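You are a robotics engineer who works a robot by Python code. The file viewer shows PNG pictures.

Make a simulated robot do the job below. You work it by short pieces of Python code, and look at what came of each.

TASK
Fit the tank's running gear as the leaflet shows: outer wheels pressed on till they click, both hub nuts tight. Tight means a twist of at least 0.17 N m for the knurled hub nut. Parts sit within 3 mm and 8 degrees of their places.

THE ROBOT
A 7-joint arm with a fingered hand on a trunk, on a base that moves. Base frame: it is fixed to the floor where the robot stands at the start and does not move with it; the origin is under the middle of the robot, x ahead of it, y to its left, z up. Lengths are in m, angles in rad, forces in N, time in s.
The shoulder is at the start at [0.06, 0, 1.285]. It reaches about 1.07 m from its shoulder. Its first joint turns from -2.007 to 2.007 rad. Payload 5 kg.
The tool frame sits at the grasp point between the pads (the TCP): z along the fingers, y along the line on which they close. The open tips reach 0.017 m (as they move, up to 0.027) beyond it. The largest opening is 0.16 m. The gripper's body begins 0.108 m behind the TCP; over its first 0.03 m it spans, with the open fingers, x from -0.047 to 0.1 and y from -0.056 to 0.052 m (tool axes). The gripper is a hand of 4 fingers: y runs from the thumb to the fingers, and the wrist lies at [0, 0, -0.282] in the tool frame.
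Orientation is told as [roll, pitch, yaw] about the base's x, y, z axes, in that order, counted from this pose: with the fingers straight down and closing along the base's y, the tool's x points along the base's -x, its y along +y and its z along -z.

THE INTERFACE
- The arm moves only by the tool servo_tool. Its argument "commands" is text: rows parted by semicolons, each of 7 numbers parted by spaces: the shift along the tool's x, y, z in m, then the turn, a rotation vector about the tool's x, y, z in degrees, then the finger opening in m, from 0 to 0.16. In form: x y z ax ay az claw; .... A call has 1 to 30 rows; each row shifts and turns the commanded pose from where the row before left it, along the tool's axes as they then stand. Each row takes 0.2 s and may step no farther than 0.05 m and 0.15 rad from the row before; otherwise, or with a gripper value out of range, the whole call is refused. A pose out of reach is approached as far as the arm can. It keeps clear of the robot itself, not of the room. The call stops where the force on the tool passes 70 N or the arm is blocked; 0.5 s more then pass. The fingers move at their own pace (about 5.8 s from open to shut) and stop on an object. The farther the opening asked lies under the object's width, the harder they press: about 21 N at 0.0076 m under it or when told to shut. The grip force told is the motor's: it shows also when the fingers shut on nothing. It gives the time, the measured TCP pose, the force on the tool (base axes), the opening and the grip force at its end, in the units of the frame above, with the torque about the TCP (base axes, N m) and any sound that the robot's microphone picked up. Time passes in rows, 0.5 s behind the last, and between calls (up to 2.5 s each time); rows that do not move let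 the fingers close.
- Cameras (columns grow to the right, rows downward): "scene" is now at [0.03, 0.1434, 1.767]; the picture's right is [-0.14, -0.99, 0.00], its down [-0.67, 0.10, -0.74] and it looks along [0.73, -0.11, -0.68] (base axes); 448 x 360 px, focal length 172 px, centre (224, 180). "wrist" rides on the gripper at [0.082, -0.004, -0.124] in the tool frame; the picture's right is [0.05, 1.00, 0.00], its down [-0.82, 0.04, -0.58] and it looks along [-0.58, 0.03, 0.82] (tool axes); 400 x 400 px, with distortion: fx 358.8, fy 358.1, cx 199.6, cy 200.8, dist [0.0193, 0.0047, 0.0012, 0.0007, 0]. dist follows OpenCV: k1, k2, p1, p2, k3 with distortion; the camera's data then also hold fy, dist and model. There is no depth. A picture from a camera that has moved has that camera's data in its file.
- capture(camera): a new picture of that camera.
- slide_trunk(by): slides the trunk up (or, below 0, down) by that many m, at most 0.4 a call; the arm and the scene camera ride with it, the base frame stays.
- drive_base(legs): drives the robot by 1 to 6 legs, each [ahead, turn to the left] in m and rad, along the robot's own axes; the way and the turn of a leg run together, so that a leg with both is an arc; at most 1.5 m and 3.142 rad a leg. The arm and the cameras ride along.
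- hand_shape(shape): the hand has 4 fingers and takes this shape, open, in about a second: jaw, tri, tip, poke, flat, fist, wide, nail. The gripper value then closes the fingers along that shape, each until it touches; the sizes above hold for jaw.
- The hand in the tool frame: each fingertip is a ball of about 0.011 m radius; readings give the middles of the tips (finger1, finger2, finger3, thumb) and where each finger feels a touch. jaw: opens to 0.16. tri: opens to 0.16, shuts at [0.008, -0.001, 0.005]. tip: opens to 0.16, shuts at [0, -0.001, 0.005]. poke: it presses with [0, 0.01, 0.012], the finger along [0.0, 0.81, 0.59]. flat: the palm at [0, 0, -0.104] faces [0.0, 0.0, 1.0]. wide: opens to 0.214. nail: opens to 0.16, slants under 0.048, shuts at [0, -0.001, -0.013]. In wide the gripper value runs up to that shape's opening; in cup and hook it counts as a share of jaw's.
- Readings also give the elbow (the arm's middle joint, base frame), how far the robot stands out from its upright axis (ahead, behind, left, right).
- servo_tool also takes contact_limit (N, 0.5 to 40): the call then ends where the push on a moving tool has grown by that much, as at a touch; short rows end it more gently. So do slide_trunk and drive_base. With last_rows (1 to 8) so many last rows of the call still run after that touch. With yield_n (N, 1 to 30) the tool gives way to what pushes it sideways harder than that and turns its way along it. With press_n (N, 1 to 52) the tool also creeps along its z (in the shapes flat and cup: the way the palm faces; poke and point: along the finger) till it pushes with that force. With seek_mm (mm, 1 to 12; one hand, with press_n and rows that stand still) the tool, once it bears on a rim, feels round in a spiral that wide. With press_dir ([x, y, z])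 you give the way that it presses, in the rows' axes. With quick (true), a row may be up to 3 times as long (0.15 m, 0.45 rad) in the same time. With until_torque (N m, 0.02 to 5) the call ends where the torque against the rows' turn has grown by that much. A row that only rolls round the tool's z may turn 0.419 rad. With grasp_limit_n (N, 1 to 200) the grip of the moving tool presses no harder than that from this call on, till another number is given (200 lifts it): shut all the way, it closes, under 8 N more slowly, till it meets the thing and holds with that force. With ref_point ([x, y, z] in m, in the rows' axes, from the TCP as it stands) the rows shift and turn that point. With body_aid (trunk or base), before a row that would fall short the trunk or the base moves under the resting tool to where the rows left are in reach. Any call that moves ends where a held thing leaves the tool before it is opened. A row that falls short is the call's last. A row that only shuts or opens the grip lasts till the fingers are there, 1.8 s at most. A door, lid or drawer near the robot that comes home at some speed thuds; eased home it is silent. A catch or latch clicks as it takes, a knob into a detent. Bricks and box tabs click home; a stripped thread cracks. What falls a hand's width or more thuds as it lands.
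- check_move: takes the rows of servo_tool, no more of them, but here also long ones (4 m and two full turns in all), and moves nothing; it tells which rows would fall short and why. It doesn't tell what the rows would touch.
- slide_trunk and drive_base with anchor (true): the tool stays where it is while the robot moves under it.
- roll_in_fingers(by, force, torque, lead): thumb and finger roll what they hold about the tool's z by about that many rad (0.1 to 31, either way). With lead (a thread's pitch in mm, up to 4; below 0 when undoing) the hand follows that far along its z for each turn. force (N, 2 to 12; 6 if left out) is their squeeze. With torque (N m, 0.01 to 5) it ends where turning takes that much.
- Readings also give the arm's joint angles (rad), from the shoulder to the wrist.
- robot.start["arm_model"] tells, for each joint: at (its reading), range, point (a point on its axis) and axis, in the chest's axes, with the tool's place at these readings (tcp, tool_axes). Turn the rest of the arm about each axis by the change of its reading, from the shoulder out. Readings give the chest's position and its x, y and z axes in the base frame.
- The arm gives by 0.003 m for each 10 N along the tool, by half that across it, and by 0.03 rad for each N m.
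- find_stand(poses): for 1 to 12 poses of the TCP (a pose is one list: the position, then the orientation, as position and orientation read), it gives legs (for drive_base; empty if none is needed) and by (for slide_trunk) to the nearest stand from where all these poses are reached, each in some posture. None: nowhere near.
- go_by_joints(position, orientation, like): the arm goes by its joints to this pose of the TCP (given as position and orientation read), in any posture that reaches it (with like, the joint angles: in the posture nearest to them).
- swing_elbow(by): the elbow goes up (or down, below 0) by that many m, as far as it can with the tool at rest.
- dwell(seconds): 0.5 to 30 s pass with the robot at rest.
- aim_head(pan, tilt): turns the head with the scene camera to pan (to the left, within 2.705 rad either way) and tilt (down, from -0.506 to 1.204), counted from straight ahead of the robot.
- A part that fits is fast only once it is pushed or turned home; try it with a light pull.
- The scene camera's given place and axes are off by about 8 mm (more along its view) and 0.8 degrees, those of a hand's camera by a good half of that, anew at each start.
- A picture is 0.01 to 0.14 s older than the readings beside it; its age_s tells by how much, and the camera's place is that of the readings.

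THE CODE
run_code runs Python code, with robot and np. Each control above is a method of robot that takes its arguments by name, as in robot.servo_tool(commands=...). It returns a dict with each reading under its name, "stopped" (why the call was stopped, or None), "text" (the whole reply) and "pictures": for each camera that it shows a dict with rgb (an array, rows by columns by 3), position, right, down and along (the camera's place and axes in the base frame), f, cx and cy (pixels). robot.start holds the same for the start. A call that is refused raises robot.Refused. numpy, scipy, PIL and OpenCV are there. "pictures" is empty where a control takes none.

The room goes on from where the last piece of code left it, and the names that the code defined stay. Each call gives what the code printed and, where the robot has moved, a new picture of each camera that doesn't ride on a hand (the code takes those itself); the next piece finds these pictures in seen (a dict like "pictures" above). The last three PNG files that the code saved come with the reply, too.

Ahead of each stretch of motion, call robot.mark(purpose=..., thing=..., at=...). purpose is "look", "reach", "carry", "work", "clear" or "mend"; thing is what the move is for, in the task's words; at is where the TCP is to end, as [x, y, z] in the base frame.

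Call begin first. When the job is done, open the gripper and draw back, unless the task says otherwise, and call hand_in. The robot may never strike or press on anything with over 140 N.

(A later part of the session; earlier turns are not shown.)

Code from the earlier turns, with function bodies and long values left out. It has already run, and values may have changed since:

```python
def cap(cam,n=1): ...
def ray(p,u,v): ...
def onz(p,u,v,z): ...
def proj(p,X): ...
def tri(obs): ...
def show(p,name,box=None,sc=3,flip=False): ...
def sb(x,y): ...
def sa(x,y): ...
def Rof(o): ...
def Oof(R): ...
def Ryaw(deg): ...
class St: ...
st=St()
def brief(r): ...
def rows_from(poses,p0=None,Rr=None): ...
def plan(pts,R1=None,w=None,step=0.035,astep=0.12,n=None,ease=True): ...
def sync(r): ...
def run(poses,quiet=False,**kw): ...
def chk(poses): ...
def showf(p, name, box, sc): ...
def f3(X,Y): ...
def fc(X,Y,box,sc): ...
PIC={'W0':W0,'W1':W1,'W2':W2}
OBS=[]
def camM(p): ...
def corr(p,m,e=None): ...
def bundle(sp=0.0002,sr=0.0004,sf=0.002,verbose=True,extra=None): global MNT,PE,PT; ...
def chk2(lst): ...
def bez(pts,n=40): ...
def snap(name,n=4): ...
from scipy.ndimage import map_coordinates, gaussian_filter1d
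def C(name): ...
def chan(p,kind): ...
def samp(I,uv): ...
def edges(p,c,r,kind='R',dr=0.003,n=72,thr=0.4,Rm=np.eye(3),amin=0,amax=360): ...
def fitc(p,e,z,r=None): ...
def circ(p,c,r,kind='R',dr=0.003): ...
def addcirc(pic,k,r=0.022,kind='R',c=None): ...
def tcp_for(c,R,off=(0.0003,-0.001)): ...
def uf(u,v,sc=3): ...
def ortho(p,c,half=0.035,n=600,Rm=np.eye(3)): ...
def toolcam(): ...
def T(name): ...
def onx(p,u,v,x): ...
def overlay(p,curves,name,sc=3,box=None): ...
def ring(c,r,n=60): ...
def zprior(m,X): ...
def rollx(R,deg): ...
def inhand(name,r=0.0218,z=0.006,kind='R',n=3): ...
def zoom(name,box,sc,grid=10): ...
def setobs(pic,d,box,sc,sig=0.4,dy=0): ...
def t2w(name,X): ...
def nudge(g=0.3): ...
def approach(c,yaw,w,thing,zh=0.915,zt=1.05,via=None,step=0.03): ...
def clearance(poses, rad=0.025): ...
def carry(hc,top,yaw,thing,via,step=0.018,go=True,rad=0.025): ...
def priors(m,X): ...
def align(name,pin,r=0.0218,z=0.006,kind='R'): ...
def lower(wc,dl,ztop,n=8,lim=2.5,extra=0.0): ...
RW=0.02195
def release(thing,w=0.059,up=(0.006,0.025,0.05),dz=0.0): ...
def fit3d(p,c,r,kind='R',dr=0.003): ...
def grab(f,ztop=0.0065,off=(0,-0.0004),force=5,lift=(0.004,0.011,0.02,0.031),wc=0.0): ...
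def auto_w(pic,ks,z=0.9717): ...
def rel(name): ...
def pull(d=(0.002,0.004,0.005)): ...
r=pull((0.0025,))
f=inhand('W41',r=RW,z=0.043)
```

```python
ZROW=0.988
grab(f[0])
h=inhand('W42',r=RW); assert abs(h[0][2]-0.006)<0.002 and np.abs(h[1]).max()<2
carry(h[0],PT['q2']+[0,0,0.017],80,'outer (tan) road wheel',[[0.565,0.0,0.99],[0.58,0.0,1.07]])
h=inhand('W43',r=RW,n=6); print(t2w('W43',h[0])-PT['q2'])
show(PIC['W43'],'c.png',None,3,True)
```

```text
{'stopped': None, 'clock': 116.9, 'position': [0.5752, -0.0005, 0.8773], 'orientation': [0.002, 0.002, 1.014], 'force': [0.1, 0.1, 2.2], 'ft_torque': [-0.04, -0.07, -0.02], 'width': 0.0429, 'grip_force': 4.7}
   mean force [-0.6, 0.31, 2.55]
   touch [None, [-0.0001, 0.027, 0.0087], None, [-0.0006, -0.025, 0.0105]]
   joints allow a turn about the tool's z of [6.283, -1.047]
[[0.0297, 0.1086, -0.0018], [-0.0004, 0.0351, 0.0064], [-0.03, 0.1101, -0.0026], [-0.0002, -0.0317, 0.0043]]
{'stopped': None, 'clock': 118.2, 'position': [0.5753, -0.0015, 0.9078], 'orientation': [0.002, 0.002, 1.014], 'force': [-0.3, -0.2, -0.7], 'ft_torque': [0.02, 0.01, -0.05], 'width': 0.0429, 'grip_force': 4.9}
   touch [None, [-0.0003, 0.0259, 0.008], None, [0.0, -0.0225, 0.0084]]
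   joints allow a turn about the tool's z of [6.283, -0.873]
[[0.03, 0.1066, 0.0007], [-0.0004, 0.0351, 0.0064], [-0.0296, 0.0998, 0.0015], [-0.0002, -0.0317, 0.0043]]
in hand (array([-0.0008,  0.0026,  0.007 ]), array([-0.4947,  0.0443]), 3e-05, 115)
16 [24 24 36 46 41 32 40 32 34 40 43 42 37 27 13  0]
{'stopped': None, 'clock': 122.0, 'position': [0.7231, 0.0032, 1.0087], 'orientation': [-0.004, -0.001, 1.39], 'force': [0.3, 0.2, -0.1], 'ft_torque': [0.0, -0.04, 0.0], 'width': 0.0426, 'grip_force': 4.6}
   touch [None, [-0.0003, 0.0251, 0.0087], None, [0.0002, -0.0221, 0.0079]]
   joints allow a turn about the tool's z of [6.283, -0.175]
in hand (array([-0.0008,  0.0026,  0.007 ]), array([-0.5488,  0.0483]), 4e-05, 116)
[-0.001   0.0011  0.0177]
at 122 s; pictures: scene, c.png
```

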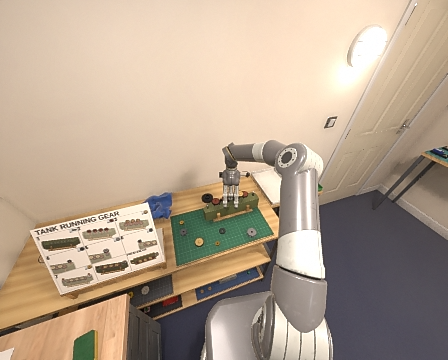

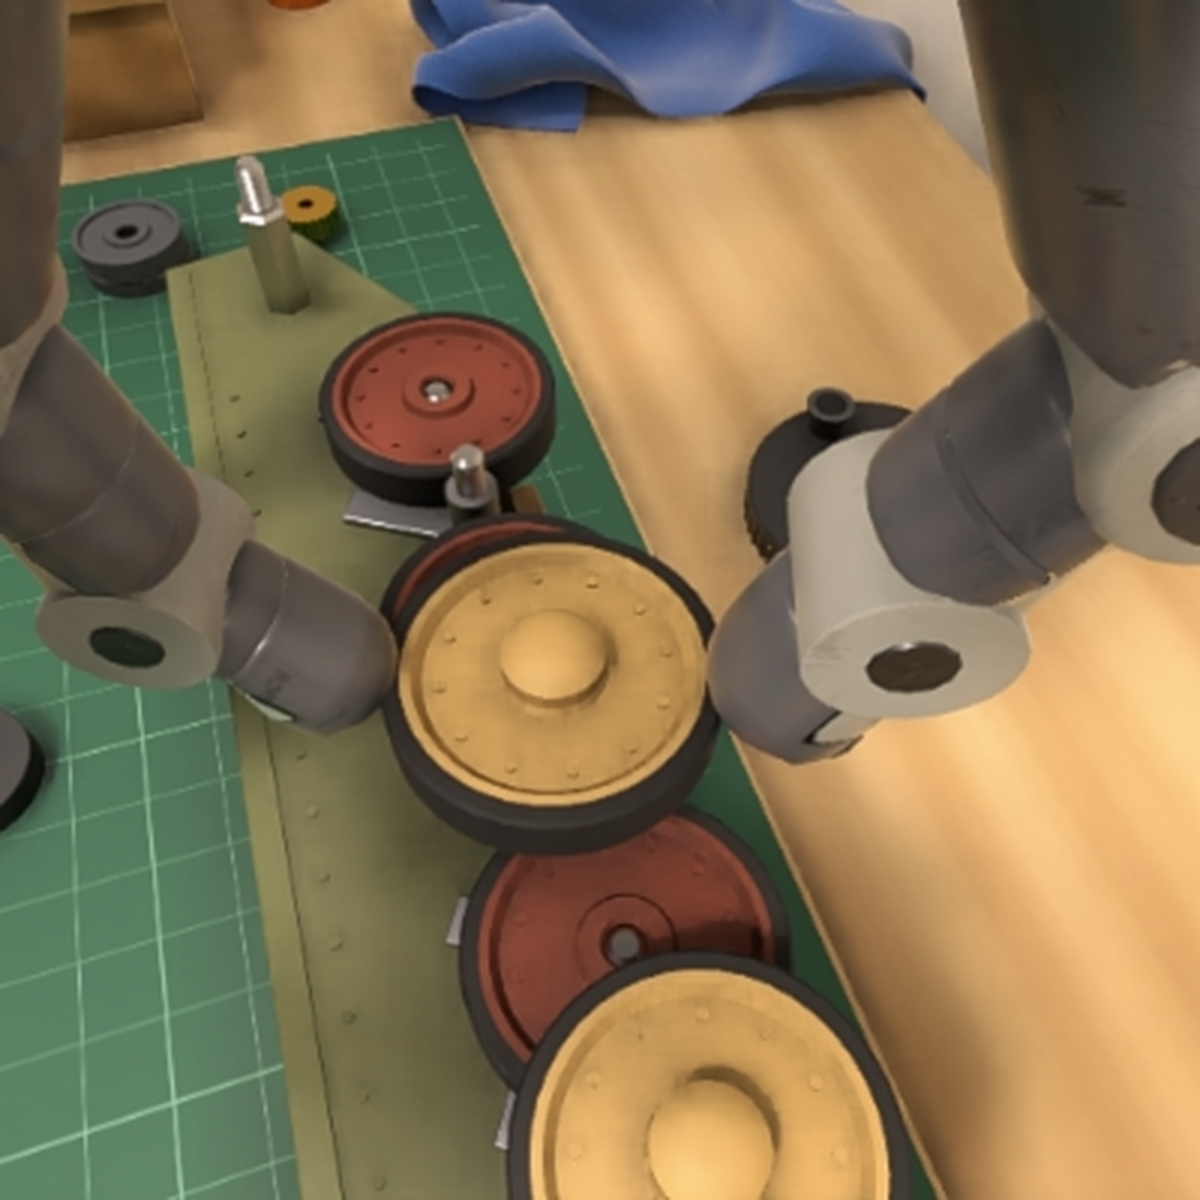

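```python
setobs('W43',dict(q1=(467,455),a2b=(343,519),a2a=(355,490),a5a=(458,896),a5b=(446,941),p3=(624,944),hexT=(247,165),matBL=(457,117),nutA=(305,204),idler=(126,232),a6b=(496,1145)),(0,0),3,0.5)
auto_w('W43','1')
bundle(sp=0.001,sr=0.001,extra=priors,verbose=False); print(MNT,PE['W43'])
wc,dl=align('W43','q2',RW)
print(fit3d(C('W43'),np.r_[PT['q3'][:2],0.9845],RW),PT['q3'])
r=lower(wc,dl,0.9845,n=8,lim=3)
assert not r['stopped']
def rel(name,q,p):
    a=fit3d(C(name),np.r_[PT[q][:2],0.985],RW); b=fit3d(C(name),np.r_[PT[p][:2],0.9717 if p[0]=='p' else 0.9845],RW); print(q,a,p,b,'d',a[0]-b[0])
robot.mark(purpose='work',thing='outer (tan) road wheel',at=(st.p-[0,0,0.001]).tolist())
r=run([(st.p,st.R,0.0)]*6,press_n=8)
inhand('W44',r=RW); rel('W44','q2','q3'); show(PIC['W44'],'a.png',None,2,True)
```

```text
W43 w1 [0.7039 0.0962 0.9717] 0.0219 5e-05 71
[-0.0042  0.002   0.0001 -0.0023 -0.0023  0.0084  0.001 ] [ 0.0003  0.0001  0.0004 -0.0002  0.0001  0.0003]
hand (array([-0.0007,  0.0025,  0.007 ]), array([-0.5457,  0.0441]), 4e-05, 116) world [0.72   0.0063 1.0011] delta [ 0.0006 -0.0012 -0.0181]
(array([ 0.7316, -0.056 ,  0.9839]), array([-0.1949, -0.6255]), 3e-05, 68) [ 0.7316 -0.0558  0.9829]
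seat z 0.9909249564932753
{'stopped': "stopped in row 7: the force on the tool changed by as much as was asked; the commanded pose now lies on the row's line, as far along as the tool got", 'clock': 123.9, 'position': [0.7236, 0.0034, 0.9984], 'orientation': [-0.003, -0.002, 1.401], 'force': [-0.9, 0.7, 0.2], 'ft_torque': [-0.02, 0.0, -0.03], 'width': 0.0432, 'grip_force': 4.7}
   touch [None, [0.0003, 0.0274, 0.007], None, [-0.0005, -0.0218, 0.0078]]
   joints allow a turn about the tool's z of [6.283, -0.175]
   stopped in row 7 the force on the tool changed by as much as was asked; the commanded pose now lies on the row's line, as far along as the tool got
Traceback (most recent call last):
  File "code51", line 8, in <module>
    assert not r['stopped']
           ^^^^^^^^^^^^^^^^
AssertionError
at 124 s; pictures: scene
```

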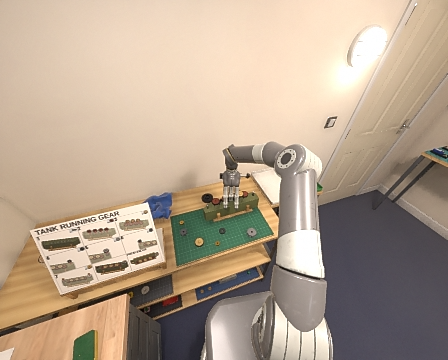

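```python
def rel(name,q,p,z=0.985):
    a=fit3d(C(name),np.r_[PT[q][:2],z],RW); b=fit3d(C(name),np.r_[PT[p][:2],0.9717 if p[0]=='p' else 0.9845],RW); print(q,a,p,b,'d',a[0]-b[0],'nominal',PT[q]-PT[p])
inhand('W44',r=RW,n=6); rel('W44','q2','q3',0.991); rel('W44','q2','p1',0.991); show(PIC['W44'],'a.png',None,3,True)
```

```text
in hand (array([-0.0007,  0.0027,  0.0069]), array([-0.9895, -1.1607]), 4e-05, 115)
q2 (array([0.7216, 0.0054, 0.9913]), array([1.4892, 0.789 ]), 4e-05, 113) q3 (array([ 0.7322, -0.0551,  0.9843]), array([-0.5006, -0.3817]), 3e-05, 73) d [-0.0106  0.0605  0.007 ] nominal [-0.0111  0.0609  0.0001]
q2 (array([0.7216, 0.0054, 0.9913]), array([1.4892, 0.789 ]), 4e-05, 113) p1 (array([0.7049, 0.0975, 0.9719]), array([ 0.0354, -0.0541]), 4e-05, 120) d [ 0.0167 -0.0921  0.0193] nominal [ 0.0165 -0.0913  0.0123]
at 124 s; pictures: a.png
```

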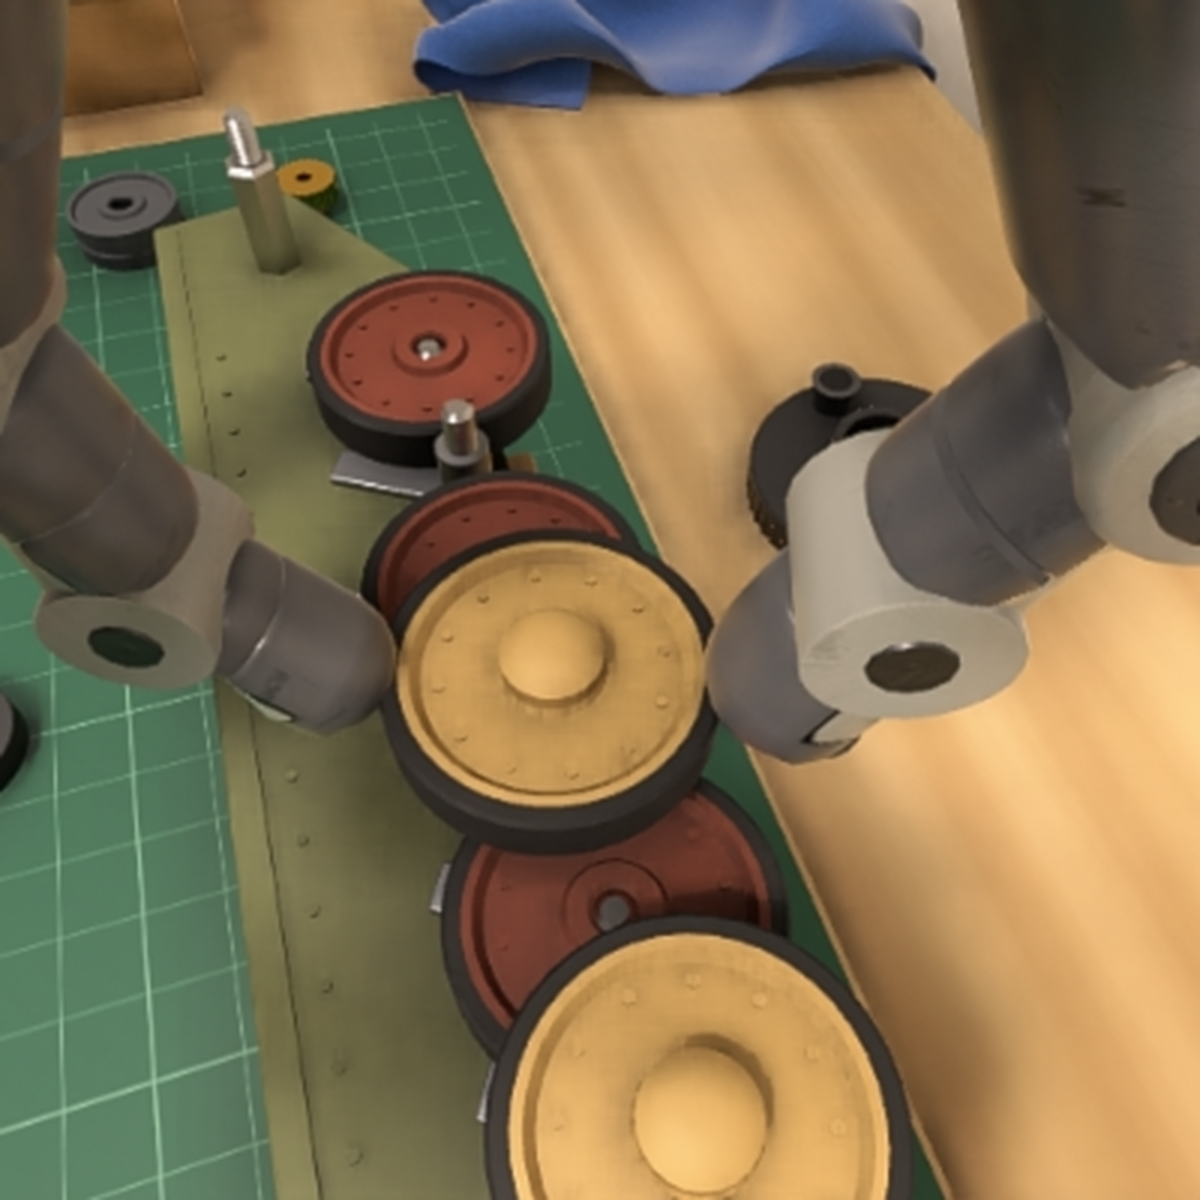

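```python
p0=st.p+[-0.0003,0.0005,0]
r=run([(p0-[0,0,z],st.R,0.0) for z in (0.002,0.004,0.006)],contact_limit=4)
robot.mark(purpose='work',thing='outer (tan) road wheel',at=(st.p-[0,0,0.002]).tolist())
r=run([(st.p,st.R,0.0)]*6,press_n=8)
inhand('W45',r=RW); rel('W45','q2','q3'); show(PIC['W45'],'a.png',None,2,True)
```

```text
{'stopped': None, 'clock': 124.9, 'position': [0.7229, 0.0027, 0.9931], 'orientation': [-0.003, -0.002, 1.401], 'force': [-0.9, 1.1, 0.7], 'ft_torque': [0.03, 0.0, 0.02], 'width': 0.0432, 'grip_force': 5.3}
   touch [None, [-0.0002, 0.026, 0.0067], None, [0.0001, -0.0219, 0.0081]]
   joints allow a turn about the tool's z of [6.283, -0.175]
{'stopped': None, 'clock': 126.3, 'position': [0.723, 0.0022, 0.9905], 'orientation': [-0.005, -0.001, 1.397], 'force': [-1.0, 0.9, 7.0], 'ft_torque': [-0.04, -0.01, 0.01], 'width': 0.0432, 'grip_force': 4.9}
   mean force [-0.63, 0.09, 5.55]
   touch [None, [-0.0004, 0.0269, 0.0059], None, [-0.0009, -0.0213, 0.0072]]
   joints allow a turn about the tool's z of [6.283, -0.175]
   heard snap
in hand (array([-0.0007,  0.0032,  0.0054]), array([-0.2338,  0.0145]), 4e-05, 115)
q2 (array([0.7207, 0.004 , 0.9837]), array([0.0829, 0.0726]), 4e-05, 115) q3 (array([ 0.7318, -0.0571,  0.9838]), array([0.1746, 0.3437]), 3e-05, 74) d [-0.0111  0.061  -0.0001] nominal [-0.0111  0.0609  0.0001]
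at 126 s; pictures: scene, a.png
```

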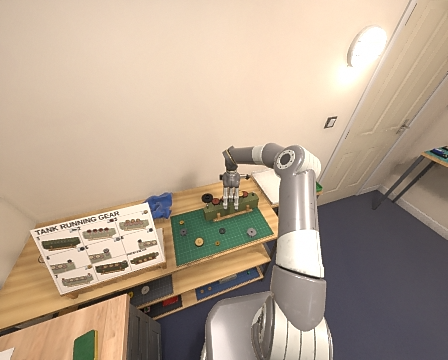

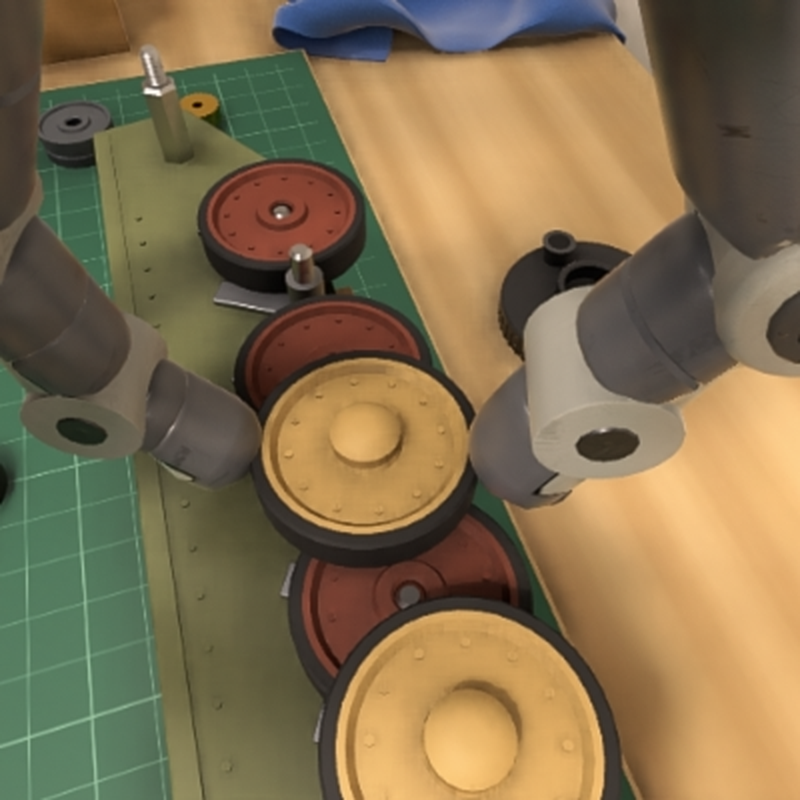

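```python
r=pull((0.003,0.006,0.007)); snap('W46'); rel('W46','q2','q3')
st.p[2]=r['position'][2]+0.0006
assert r['mean force'][2]<-1.0
release('outer (tan) road wheel',up=(0.006,0.022,0.04))
approach(PT['t1'],85,0.059,'outer (tan) road wheel',via=[[0.58,0.12,1.07],[0.5126,0.2133,1.03]])
f=inhand('W47',r=RW,z=0.043); show(PIC['W47'],'b.png',None,2,True)
```

```text
{'stopped': None, 'clock': 127.4, 'position': [0.7233, 0.0036, 0.9922], 'orientation': [-0.005, -0.002, 1.4], 'force': [-0.7, 0.3, -2.8], 'ft_torque': [0.0, -0.03, 0.01], 'width': 0.0428, 'grip_force': 5.0}
   mean force [-0.5, 0.26, -2.27]
   touch [None, [0.0009, 0.0267, 0.0081], None, [0.0, -0.0221, 0.0091]]
   joints allow a turn about the tool's z of [6.283, -0.175]
q2 (array([0.7223, 0.0052, 0.9849]), array([-0.0434, -0.0758]), 4e-05, 114) q3 (array([ 0.7332, -0.0557,  0.9847]), array([-0.4743, -0.5547]), 3e-05, 74) d [-0.0109  0.0609  0.0002] nominal [-0.0111  0.0609  0.0001]
{'stopped': None, 'clock': 129.6, 'position': [0.7237, 0.0029, 1.0335], 'orientation': [-0.003, -0.002, 1.398], 'force': [0.7, -0.3, -0.4], 'ft_torque': [0.03, -0.01, 0.01], 'width': 0.0586, 'grip_force': 0.0}
   joints allow a turn about the tool's z of [6.283, 0.0]
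{'stopped': None, 'clock': 132.7, 'position': [0.5131, 0.2138, 0.9152], 'orientation': [0.0, 0.001, 1.478], 'force': [-0.5, 0.1, -0.1], 'ft_torque': [-0.01, -0.01, 0.01], 'width': 0.0586, 'grip_force': 0.1}
   joints allow a turn about the tool's z of [6.283, -0.873]
in hand (array([ 0.0026, -0.0004,  0.0428]), array([ 0.2107, -0.0943]), 4e-05, 120)
at 133 s; pictures: scene, b.png
```

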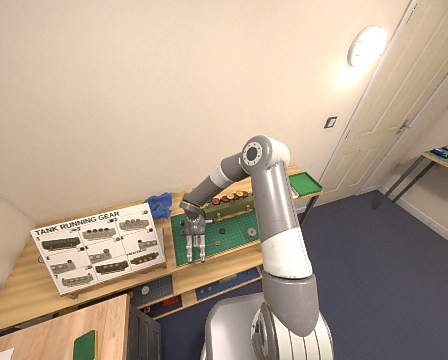

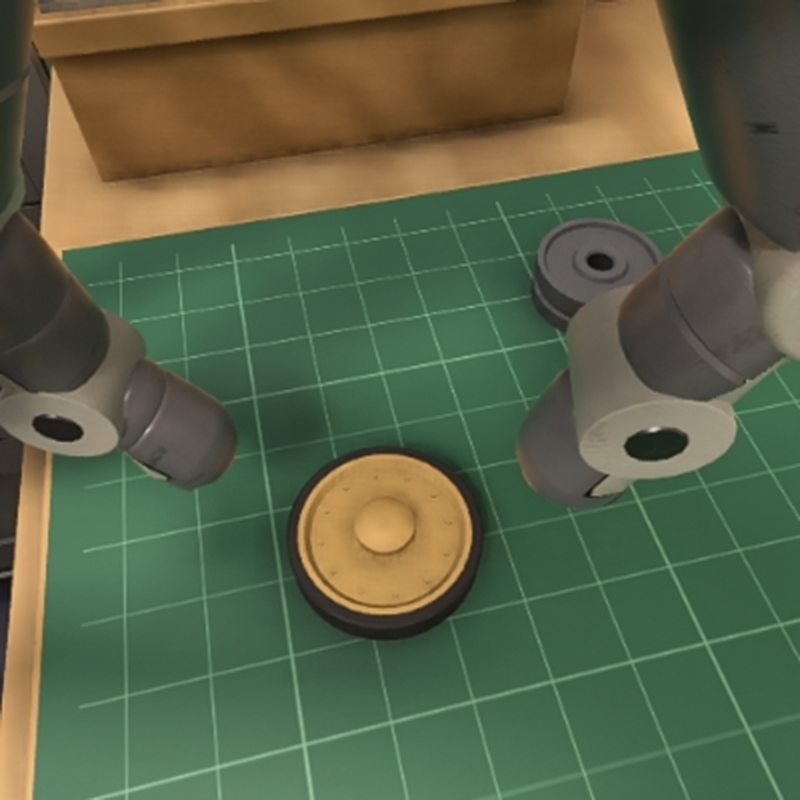

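```python
grab(f[0],off=(0.0003,-0.0008))
h=inhand('W48',r=RW); assert abs(h[0][2]-0.006)<0.002 and np.abs(h[1]).max()<2
carry(h[0],PT['q1']+[0,0,0.017],82,'outer (tan) road wheel',[[0.515,0.19,0.99],[0.56,0.09,1.07]])
h=inhand('W49',r=RW,n=6); print(t2w('W49',h[0])-PT['q1'])
show(PIC['W49'],'c.png',None,3,True)
```

```text
{'stopped': None, 'clock': 136.1, 'position': [0.5123, 0.2101, 0.8786], 'orientation': [-0.002, 0.001, 1.478], 'force': [0.0, -0.3, 2.0], 'ft_torque': [-0.02, -0.04, 0.0], 'width': 0.0441, 'grip_force': 4.9}
   mean force [-0.44, -0.03, 2.25]
   touch [None, [-0.0006, 0.0257, 0.0061], None, [-0.0004, -0.0256, 0.011]]
   joints allow a turn about the tool's z of [6.283, -1.047]
[[0.0297, 0.1084, -0.0019], [0.0004, 0.0344, 0.0063], [-0.0308, 0.107, -0.0013], [0.0003, -0.0322, 0.0036]]
{'stopped': None, 'clock': 137.3, 'position': [0.5109, 0.2099, 0.9099], 'orientation': [-0.002, 0.001, 1.478], 'force': [0.1, -0.4, 0.4], 'ft_torque': [0.02, -0.01, -0.01], 'width': 0.0436, 'grip_force': 4.9}
   touch [None, [-0.0006, 0.0264, 0.0075], None, [-0.0003, -0.0219, 0.0083]]
   joints allow a turn about the tool's z of [6.283, -1.047]
[[0.0297, 0.101, 0.0022], [0.0004, 0.0344, 0.0063], [-0.0294, 0.1012, 0.0022], [0.0003, -0.0322, 0.0036]]
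in hand (array([-0.0006,  0.0023,  0.0067]), array([-0.6019,  0.0402]), 4e-05, 116)
20 [54 50 44 46 57 47 44 35 43 36 30 32 33 36 38 41 36 26 13  0]
{'stopped': None, 'clock': 141.8, 'position': [0.7147, 0.0646, 1.0068], 'orientation': [0.002, -0.003, 1.426], 'force': [-0.1, -0.5, -1.0], 'ft_torque': [-0.03, -0.01, 0.0], 'width': 0.0436, 'grip_force': 5.2}
   touch [None, [-0.0001, 0.0263, 0.0067], None, [0.0005, -0.0215, 0.0082]]
   joints allow a turn about the tool's z of [6.283, -0.175]
in hand (array([-0.0006,  0.0023,  0.0067]), array([-0.5881,  0.011 ]), 4e-05, 116)
[ 0.0009 -0.0005  0.0176]
at 142 s; pictures: scene, c.png
```

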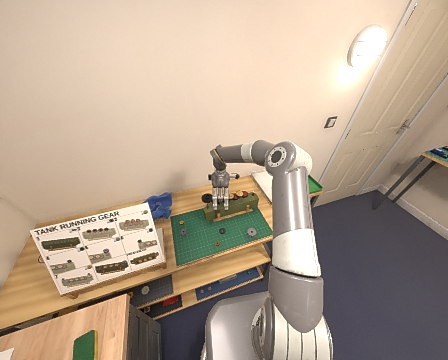

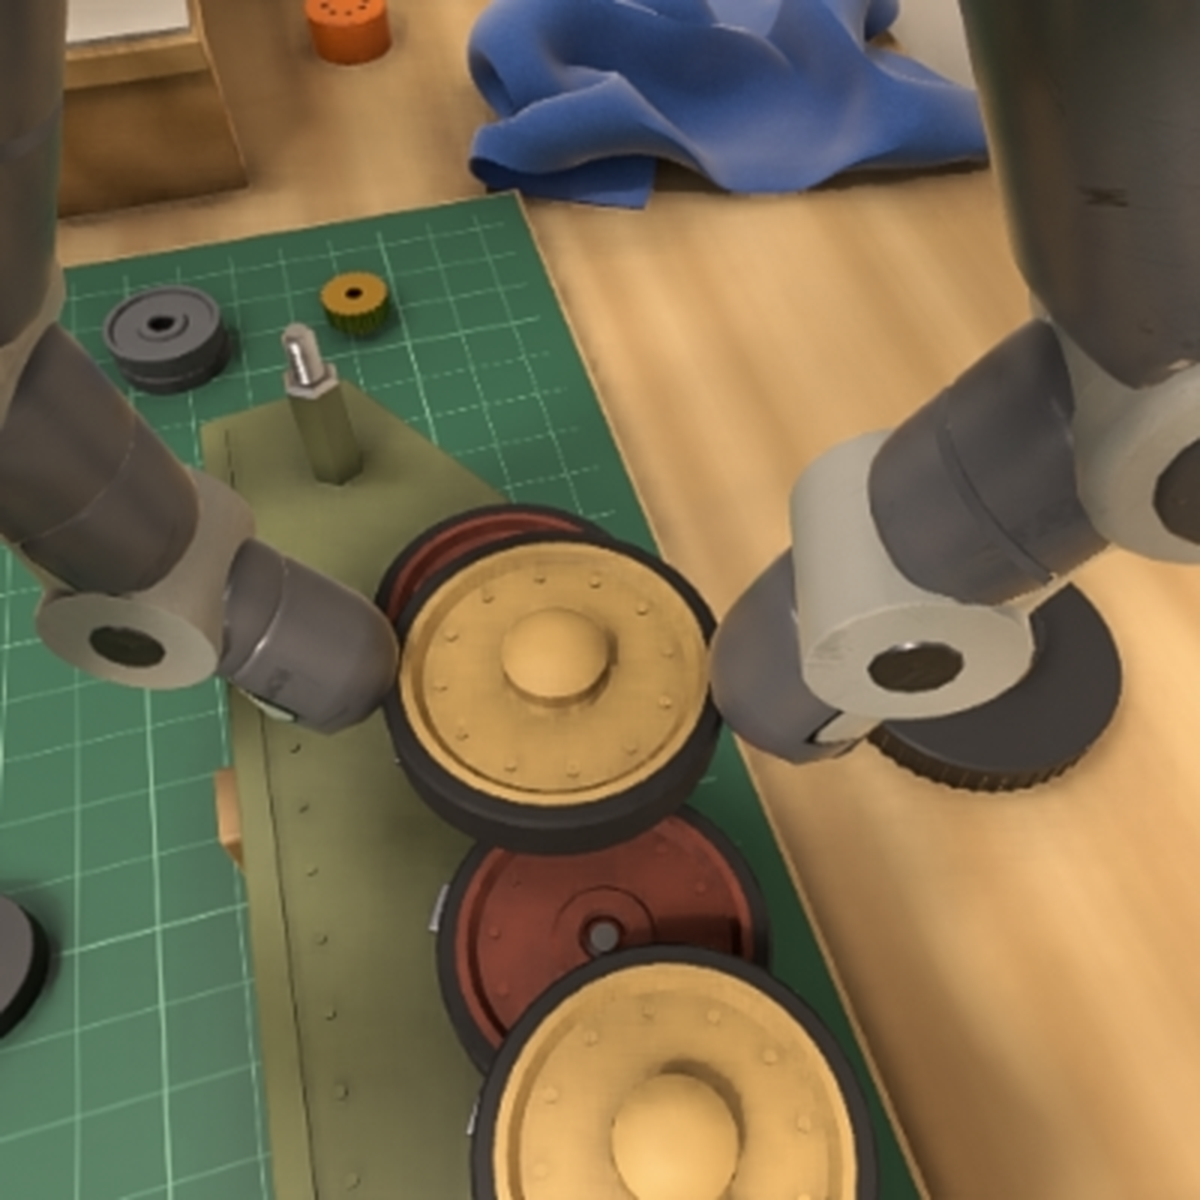

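```python
setobs('W49',dict(a3a=(441,885),a3b=(429,928),p2=(604,936),hexT=(297,334),matBL=(515,191),nutA=(353,293),idler=(161,323),a4b=(468,1131)),(0,0),3,0.5)
bundle(sp=0.001,sr=0.001,extra=priors,verbose=False); print(MNT,PE['W49'])
wc,dl=align('W49','q1',RW); rel('W49','q1','q2',1.0)
dl[1]+=0.0003
r=lower(wc,dl,0.9853,n=8,lim=3)
if not r['stopped']:
    robot.mark(purpose='work',thing='outer (tan) road wheel',at=(st.p-[0,0,0.002]).tolist())
    r=run([(st.p,st.R,0.0)]*6,press_n=8)
inhand('W50',r=RW); rel('W50','q1','q2',r['position'][2]-0.006); show(PIC['W50'],'a.png',None,2,True)
```

```text
[-0.0042  0.0019  0.0001 -0.0023 -0.0024  0.0085  0.001 ] [ 0.0006  0.0003 -0.0001 -0.0003 -0.0001 -0.0009]
hand (array([-0.0005,  0.0022,  0.0067]), array([-0.5933,  0.019 ]), 4e-05, 116) world [0.7111 0.0656 1.0003] delta [-0.0017  0.0002 -0.0174]
q1 (array([0.7111, 0.0656, 1.0003]), array([0.1704, 0.6847]), 3e-05, 115) q2 (array([0.7206, 0.0045, 0.9845]), array([ 0.7521, -0.2475]), 3e-05, 69) d [-0.0094  0.0611  0.0158] nominal [-0.011   0.0608 -0.    ]
seat z 0.9916827452834301
{'stopped': "stopped in row 7: the force on the tool changed by as much as was asked; the commanded pose now lies on the row's line, as far along as the tool got", 'clock': 143.6, 'position': [0.7121, 0.065, 0.9988], 'orientation': [0.0, -0.003, 1.426], 'force': [-0.4, -1.2, 1.4], 'ft_torque': [0.02, -0.03, -0.01], 'width': 0.0439, 'grip_force': 5.1}
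   touch [None, [0.0, 0.0262, 0.0069], None, [0.0004, -0.0234, 0.0077]]
   joints allow a turn about the tool's z of [6.283, -0.175]
   stopped in row 7 the force on the tool changed by as much as was asked; the commanded pose now lies on the row's line, as far along as the tool got
in hand (array([-0.0005,  0.002 ,  0.0065]), array([-0.9287,  1.1695]), 4e-05, 114)
q1 (array([0.7098, 0.0668, 0.9909]), array([-0.9003,  1.1898]), 4e-05, 114) q2 (array([0.7211, 0.0055, 0.9826]), array([-1.1434, -0.4443]), 3e-05, 71) d [-0.0113  0.0612  0.0084] nominal [-0.011   0.0608 -0.    ]
at 144 s; pictures: scene, a.png
```

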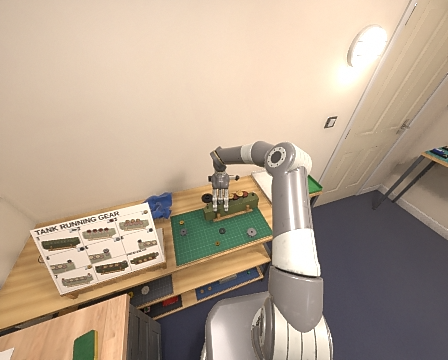

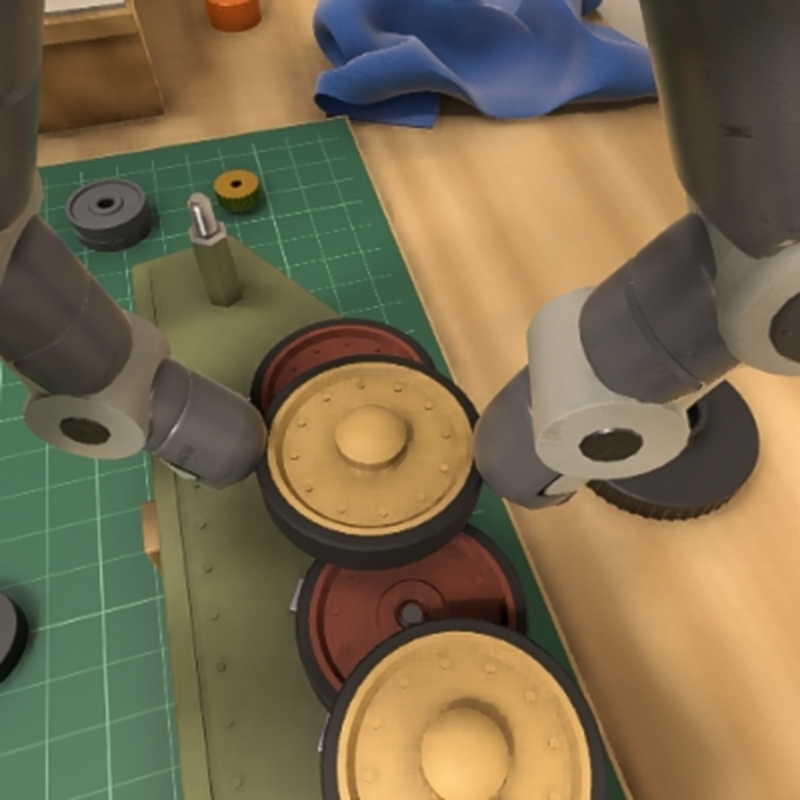

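```python
p0=st.p+[0.0001,-0.0005,0]
r=run([(p0-[0,0,z],st.R,0.0) for z in (0.002,0.004,0.0062)],contact_limit=4)
robot.mark(purpose='work',thing='outer (tan) road wheel',at=(st.p-[0,0,0.002]).tolist())
r=run([(st.p,st.R,0.0)]*6,press_n=8)
inhand('W51',r=RW); rel('W51','q1','q2'); show(PIC['W51'],'a.png',None,2,True)
if r.get('heard'):
    r=pull((0.003,0.006,0.007)); snap('W52'); rel('W52','q1','q2')
```

```text
{'stopped': None, 'clock': 144.5, 'position': [0.7108, 0.0656, 0.9932], 'orientation': [-0.001, -0.002, 1.43], 'force': [2.5, -0.5, 1.4], 'ft_torque': [0.0, -0.03, 0.04], 'width': 0.0438, 'grip_force': 5.0}
   touch [None, [-0.0003, 0.0249, 0.0069], None, [-0.0001, -0.0234, 0.0076]]
   joints allow a turn about the tool's z of [6.283, -0.175]
{'stopped': None, 'clock': 145.8, 'position': [0.7121, 0.065, 0.9897], 'orientation': [-0.003, -0.003, 1.43], 'force': [1.8, -0.5, 9.1], 'ft_torque': [0.01, -0.04, 0.0], 'width': 0.043, 'grip_force': 5.1}
   mean force [2.62, -0.79, 5.04]
   touch [None, [0.0002, 0.0257, 0.0068], None, [0.0001, -0.0219, 0.0059]]
   joints allow a turn about the tool's z of [6.283, -0.175]
   heard snap
in hand (array([-0.0004,  0.002 ,  0.0057]), array([-0.0685,  0.1836]), 4e-05, 113)
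q1 (array([0.7103, 0.0661, 0.985 ]), array([ 0.0595, -0.0418]), 4e-05, 114) q2 (array([0.7213, 0.005 , 0.9848]), array([0.799 , 0.3499]), 4e-05, 73) d [-0.011   0.061   0.0001] nominal [-0.011   0.0608 -0.    ]
{'stopped': None, 'clock': 146.9, 'position': [0.7116, 0.0646, 0.9929], 'orientation': [0.002, -0.002, 1.429], 'force': [3.6, -0.8, -2.5], 'ft_torque': [-0.02, -0.02, -0.03], 'width': 0.0414, 'grip_force': 5.5}
   mean force [2.9, -0.49, -2.45]
   touch [None, [-0.001, 0.0246, 0.0084], None, [-0.0002, -0.0228, 0.0078]]
   joints allow a turn about the tool's z of [6.283, -0.175]
q1 (array([0.7087, 0.0661, 0.9849]), array([ 0.0422, -0.2021]), 4e-05, 114) q2 (array([0.7198, 0.0052, 0.9849]), array([-0.7642, -0.3586]), 3e-05, 73) d [-0.0111  0.0609 -0.    ] nominal [-0.011   0.0608 -0.    ]
at 147 s; pictures: scene, a.png
```

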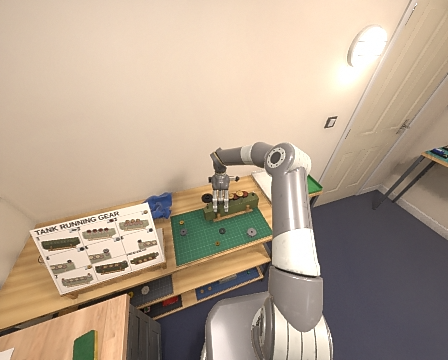

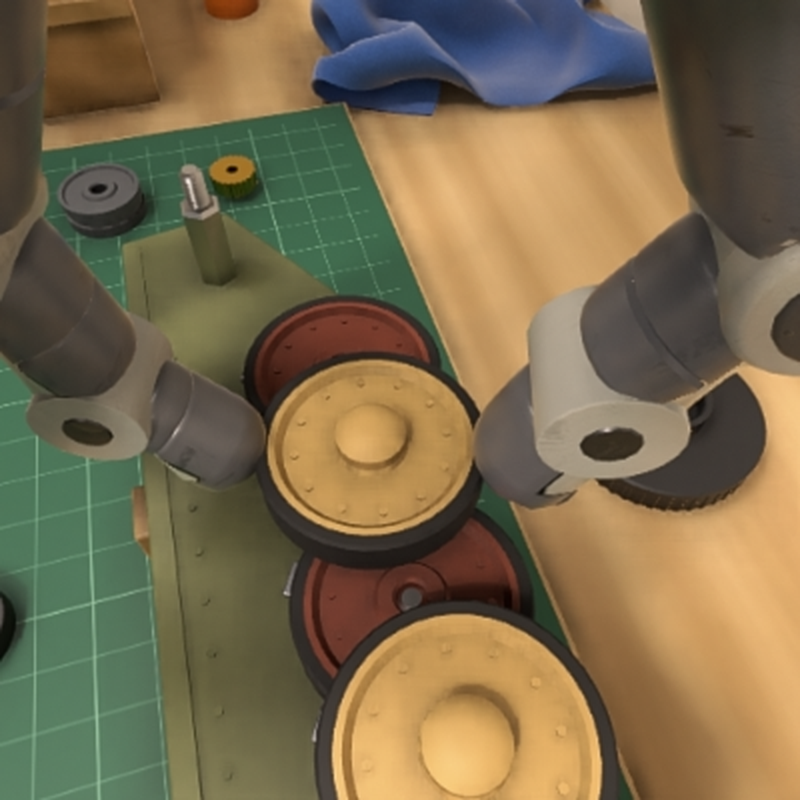

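```python
st.p[2]=r['position'][2]+0.0006
release('outer (tan) road wheel',up=(0.006,0.022,0.045))
snap('W53',8)
p=C('W25'); 
for k,v in dict(W25=(394,265),W41=(229,351)).items(): OBS.append((k,'sp',*fc(*v,(0,0),2),0.5))
OBS.append(('W25','nutB',*fc(134,277,(0,0),2),0.5)); addcirc('W25','r3'); addcirc('W25','t1')
OBS.append(('W35','nutB',*fc(318,372,(0,0),2),0.5)); addcirc('W35','t2'); addcirc('W35','t1')
bundle(sp=0.001,sr=0.001,extra=priors,verbose=False)
for k in ['sp','nutB','nutA','idler','gear','hexT','idT','idC','t1','matBL']: print(k,PT[k])
c=PT['sp']
overlay(C('W25'),[ring(c,0.018),ring(c,0.006,20),ring(c-[0,0,0.009],0.018),ring(PT['nutB'],0.012),ring(PT['nutB']-[0,0,0.014],0.012)],'a.png',8,(40,105,235,170))
show(PIC['W53'],'b.png',None,3,True)
```

```text
{'stopped': None, 'clock': 149.1, 'position': [0.7119, 0.0646, 1.0378], 'orientation': [0.0, -0.004, 1.429], 'force': [0.3, -0.4, -1.0], 'ft_torque': [0.0, 0.01, 0.02], 'width': 0.0593, 'grip_force': 0.0}
   joints allow a turn about the tool's z of [6.283, -0.175]
W25 r3 [ 0.5101 -0.0011  0.8724] 0.0222 4e-05 72
W25 t1 [0.5113 0.2143 0.8725] 0.0222 9e-05 72
W35 t2 [0.4909 0.0637 0.8725] 0.0219 5e-05 72
W35 t1 [0.512  0.2112 0.8725] 0.0219 7e-05 72
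sp [0.5631 0.077  0.8717]
nutB [0.4883 0.1139 0.8749]
nutA [0.651  0.3109 0.8749]
idler [0.5848 0.298  0.8774]
gear [ 0.5251 -0.0872  0.8789]
hexT [0.6683 0.1474 0.9942]
idT [ 0.731  -0.1423  0.9912]
idC [ 0.731  -0.1423  0.9653]
t1 [0.5122 0.2135 0.8724]
matBL [0.7136 0.3856 0.8617]
at 149 s; pictures: scene, a.png, b.png
```

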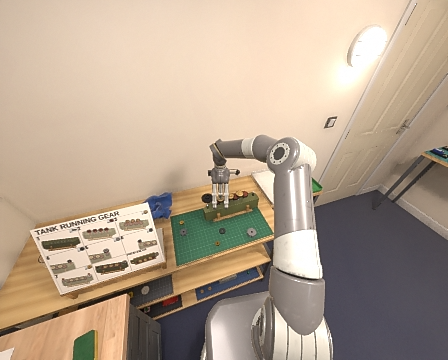

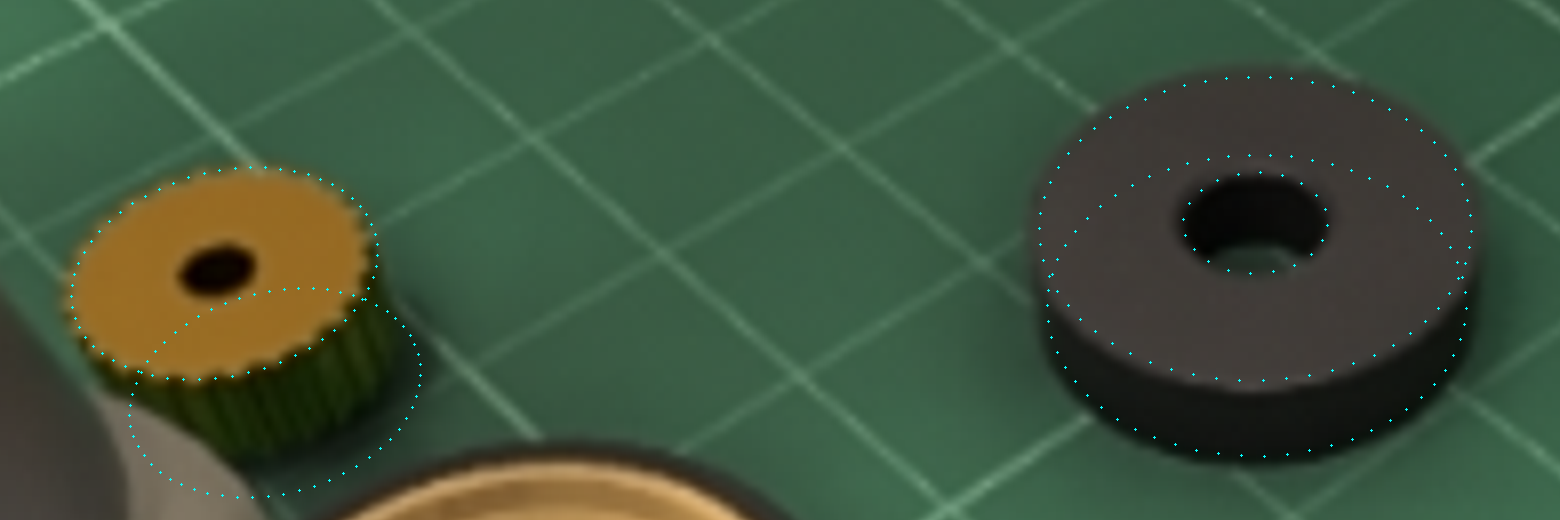

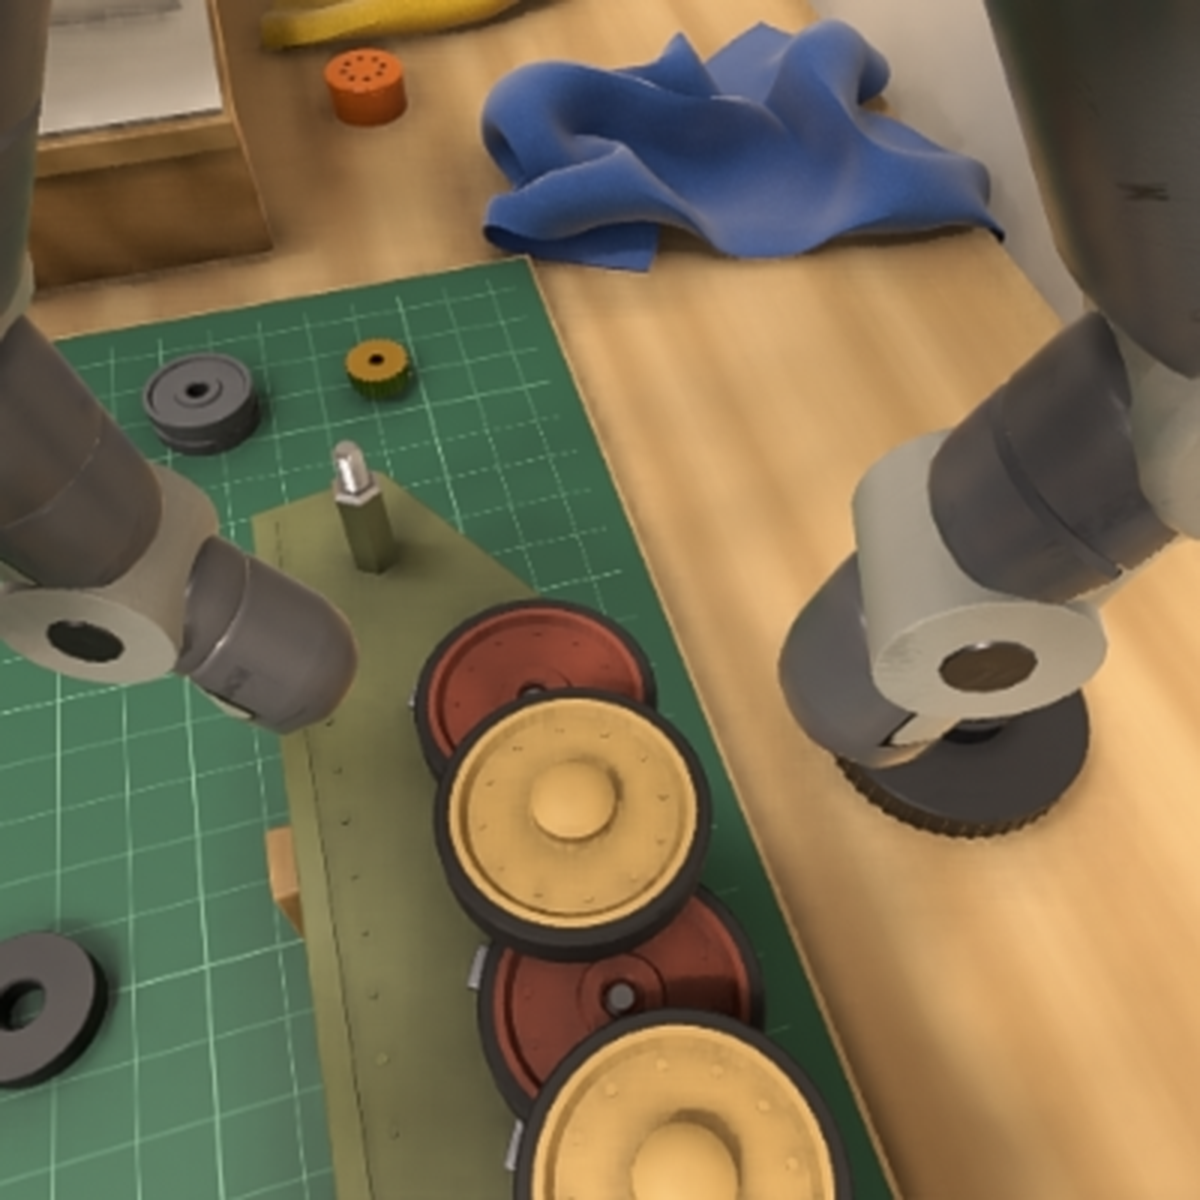

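```python
robot.mark(purpose='reach',thing='spacer ring',at=[0.563,0.077,0.866])
r=robot.hand_shape(shape='nail'); st.last=r; print(r['fingertips'],r['width'])
approach(PT['sp'],28,0.047,'spacer ring',zh=0.935,via=[[0.60,0.075,1.06],[0.555,0.077,1.05],[0.563,0.077,1.0]],step=0.014)
print(st.last['fingertips'])
snap('W54',6); show(PIC['W54'],'a.png',None,3,True)
```

```text
[[0.0302, 0.1253, -0.0153], [-0.0003, 0.0891, 0.0067], [-0.0301, 0.1244, -0.015], [-0.0005, -0.0898, 0.0056]] 0.1602
{'stopped': None, 'clock': 154.1, 'position': [0.5606, 0.0772, 0.9354], 'orientation': [-0.004, 0.003, 0.492], 'force': [-0.1, 0.2, 0.4], 'ft_torque': [0.02, -0.01, 0.0], 'width': 0.0486, 'grip_force': 0.0}
   joints allow a turn about the tool's z of [6.283, -1.571]
[[0.0299, 0.1242, -0.0154], [0.0002, 0.034, -0.0127], [-0.0305, 0.1242, -0.0158], [0.0, -0.0371, -0.0139]]
at 154 s; pictures: scene, a.png
```

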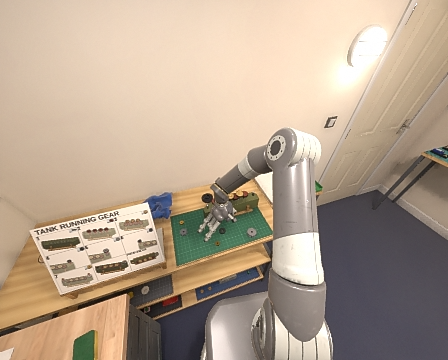

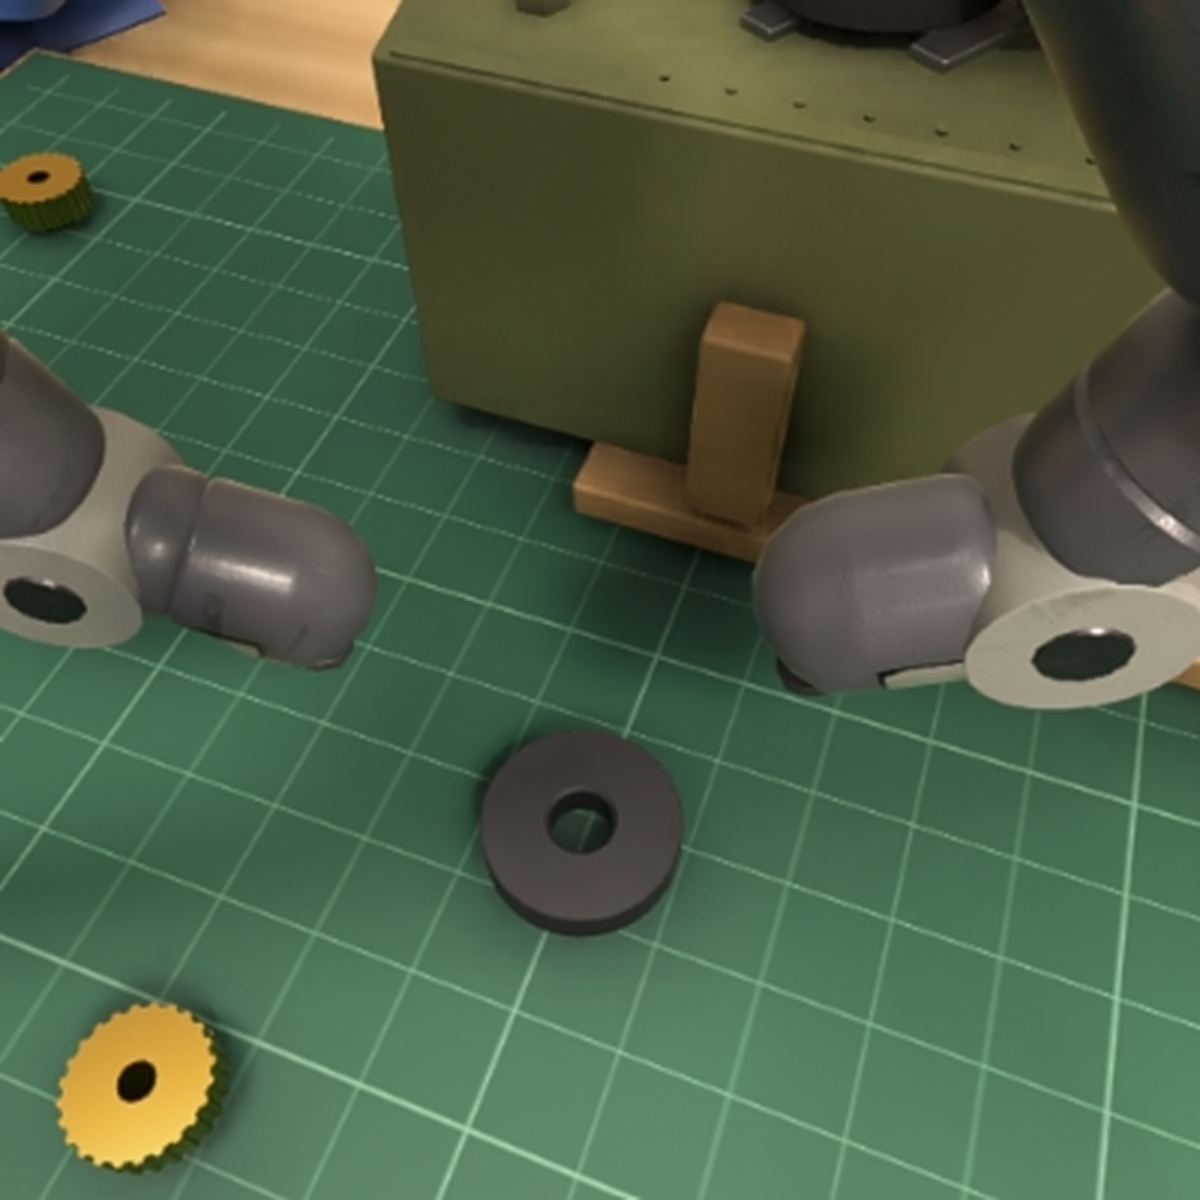

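```python
_edges=edges
def edges(p,c,r,kind='R',dr=0.003,n=72,thr=0.4,Rm=np.eye(3),amin=0,amax=360):
    if kind!='any': return _edges(p,c,r,kind,dr,n,thr,Rm,amin,amax)
    a=np.radians(np.linspace(amin,amax,n,endpoint=False)); rr=np.linspace(r-dr,r+dr,41)
    X=np.array(c)+np.stack([np.outer(np.cos(a),rr),np.outer(np.sin(a),rr),np.zeros((n,41))],-1)@Rm.T
    uv=proj(p,X.reshape(-1,3)).reshape(n,41,2)
    g=np.sqrt(sum(gaussian_filter1d(samp(p['rgb'][...,i].astype(float),uv),2,axis=1,order=1)**2 for i in range(3)))
    j=g.argmax(1); s=g.max(1); e=uv[np.arange(n),j]; ok=(j>4)&(j<36)&(s>0.2*np.percentile(s,75))
    return e[ok]
def circ2(p,c,r,dr=0.0012,kind='any'):
    c=np.array(c,float)
    for i in range(2):
        e=edges(p,c,r,kind,dr); c,r,res=fitc(p,e,c[2])
    return c,r,res,len(e)
def w2t(name,X):
    t=T(name); c=C(name); return t['position']+camM(t)@(camM(c).T@(np.array(X)-c['position']))
setobs('W54',dict(sp=(581,822),nutB=(136,1081),nutA=(38,177),matBL=(40,51)),(0,0),3,0.5)
bundle(sp=0.001,sr=0.001,extra=priors,verbose=False); print(PE['W54'],PT['sp'])
for k in ('W54','W41','W25'): print(k,circ2(C(k),PT['sp'],0.019),circ2(C(k),PT['sp'],0.0063))
f=w2t('W54',circ2(C('W54'),PT['sp'],0.019)[0]); print(f)
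```

```text
[ 0.0007 -0.0003 -0.0007 -0.0004  0.      0.0003] [0.5628 0.0771 0.8718]
W54 (array([0.5631, 0.077 , 0.8718]), np.float64(0.018901380485916358), np.float64(8.405735824647438e-05), 64) (array([0.5625, 0.0769, 0.8718]), np.float64(0.006291928591527132), np.float64(6.373736811202818e-05), 72)
W41 (array([0.5628, 0.0768, 0.8718]), np.float64(0.018933160010117987), np.float64(0.00012816068510917468), 66) (array([0.5627, 0.0763, 0.8718]), np.float64(0.005975630251384336), np.float64(6.32873789682296e-05), 71)
W25 (array([0.563 , 0.0773, 0.8718]), np.float64(0.019062951727651274), np.float64(7.65191403786572e-05), 71) (array([0.5627, 0.077 , 0.8718]), np.float64(0.0060039597741278605), np.float64(0.00011887535581894641), 72)
[-0.0016 -0.0007  0.0631]
at 154 s; pictures: none, as the robot has not moved
```

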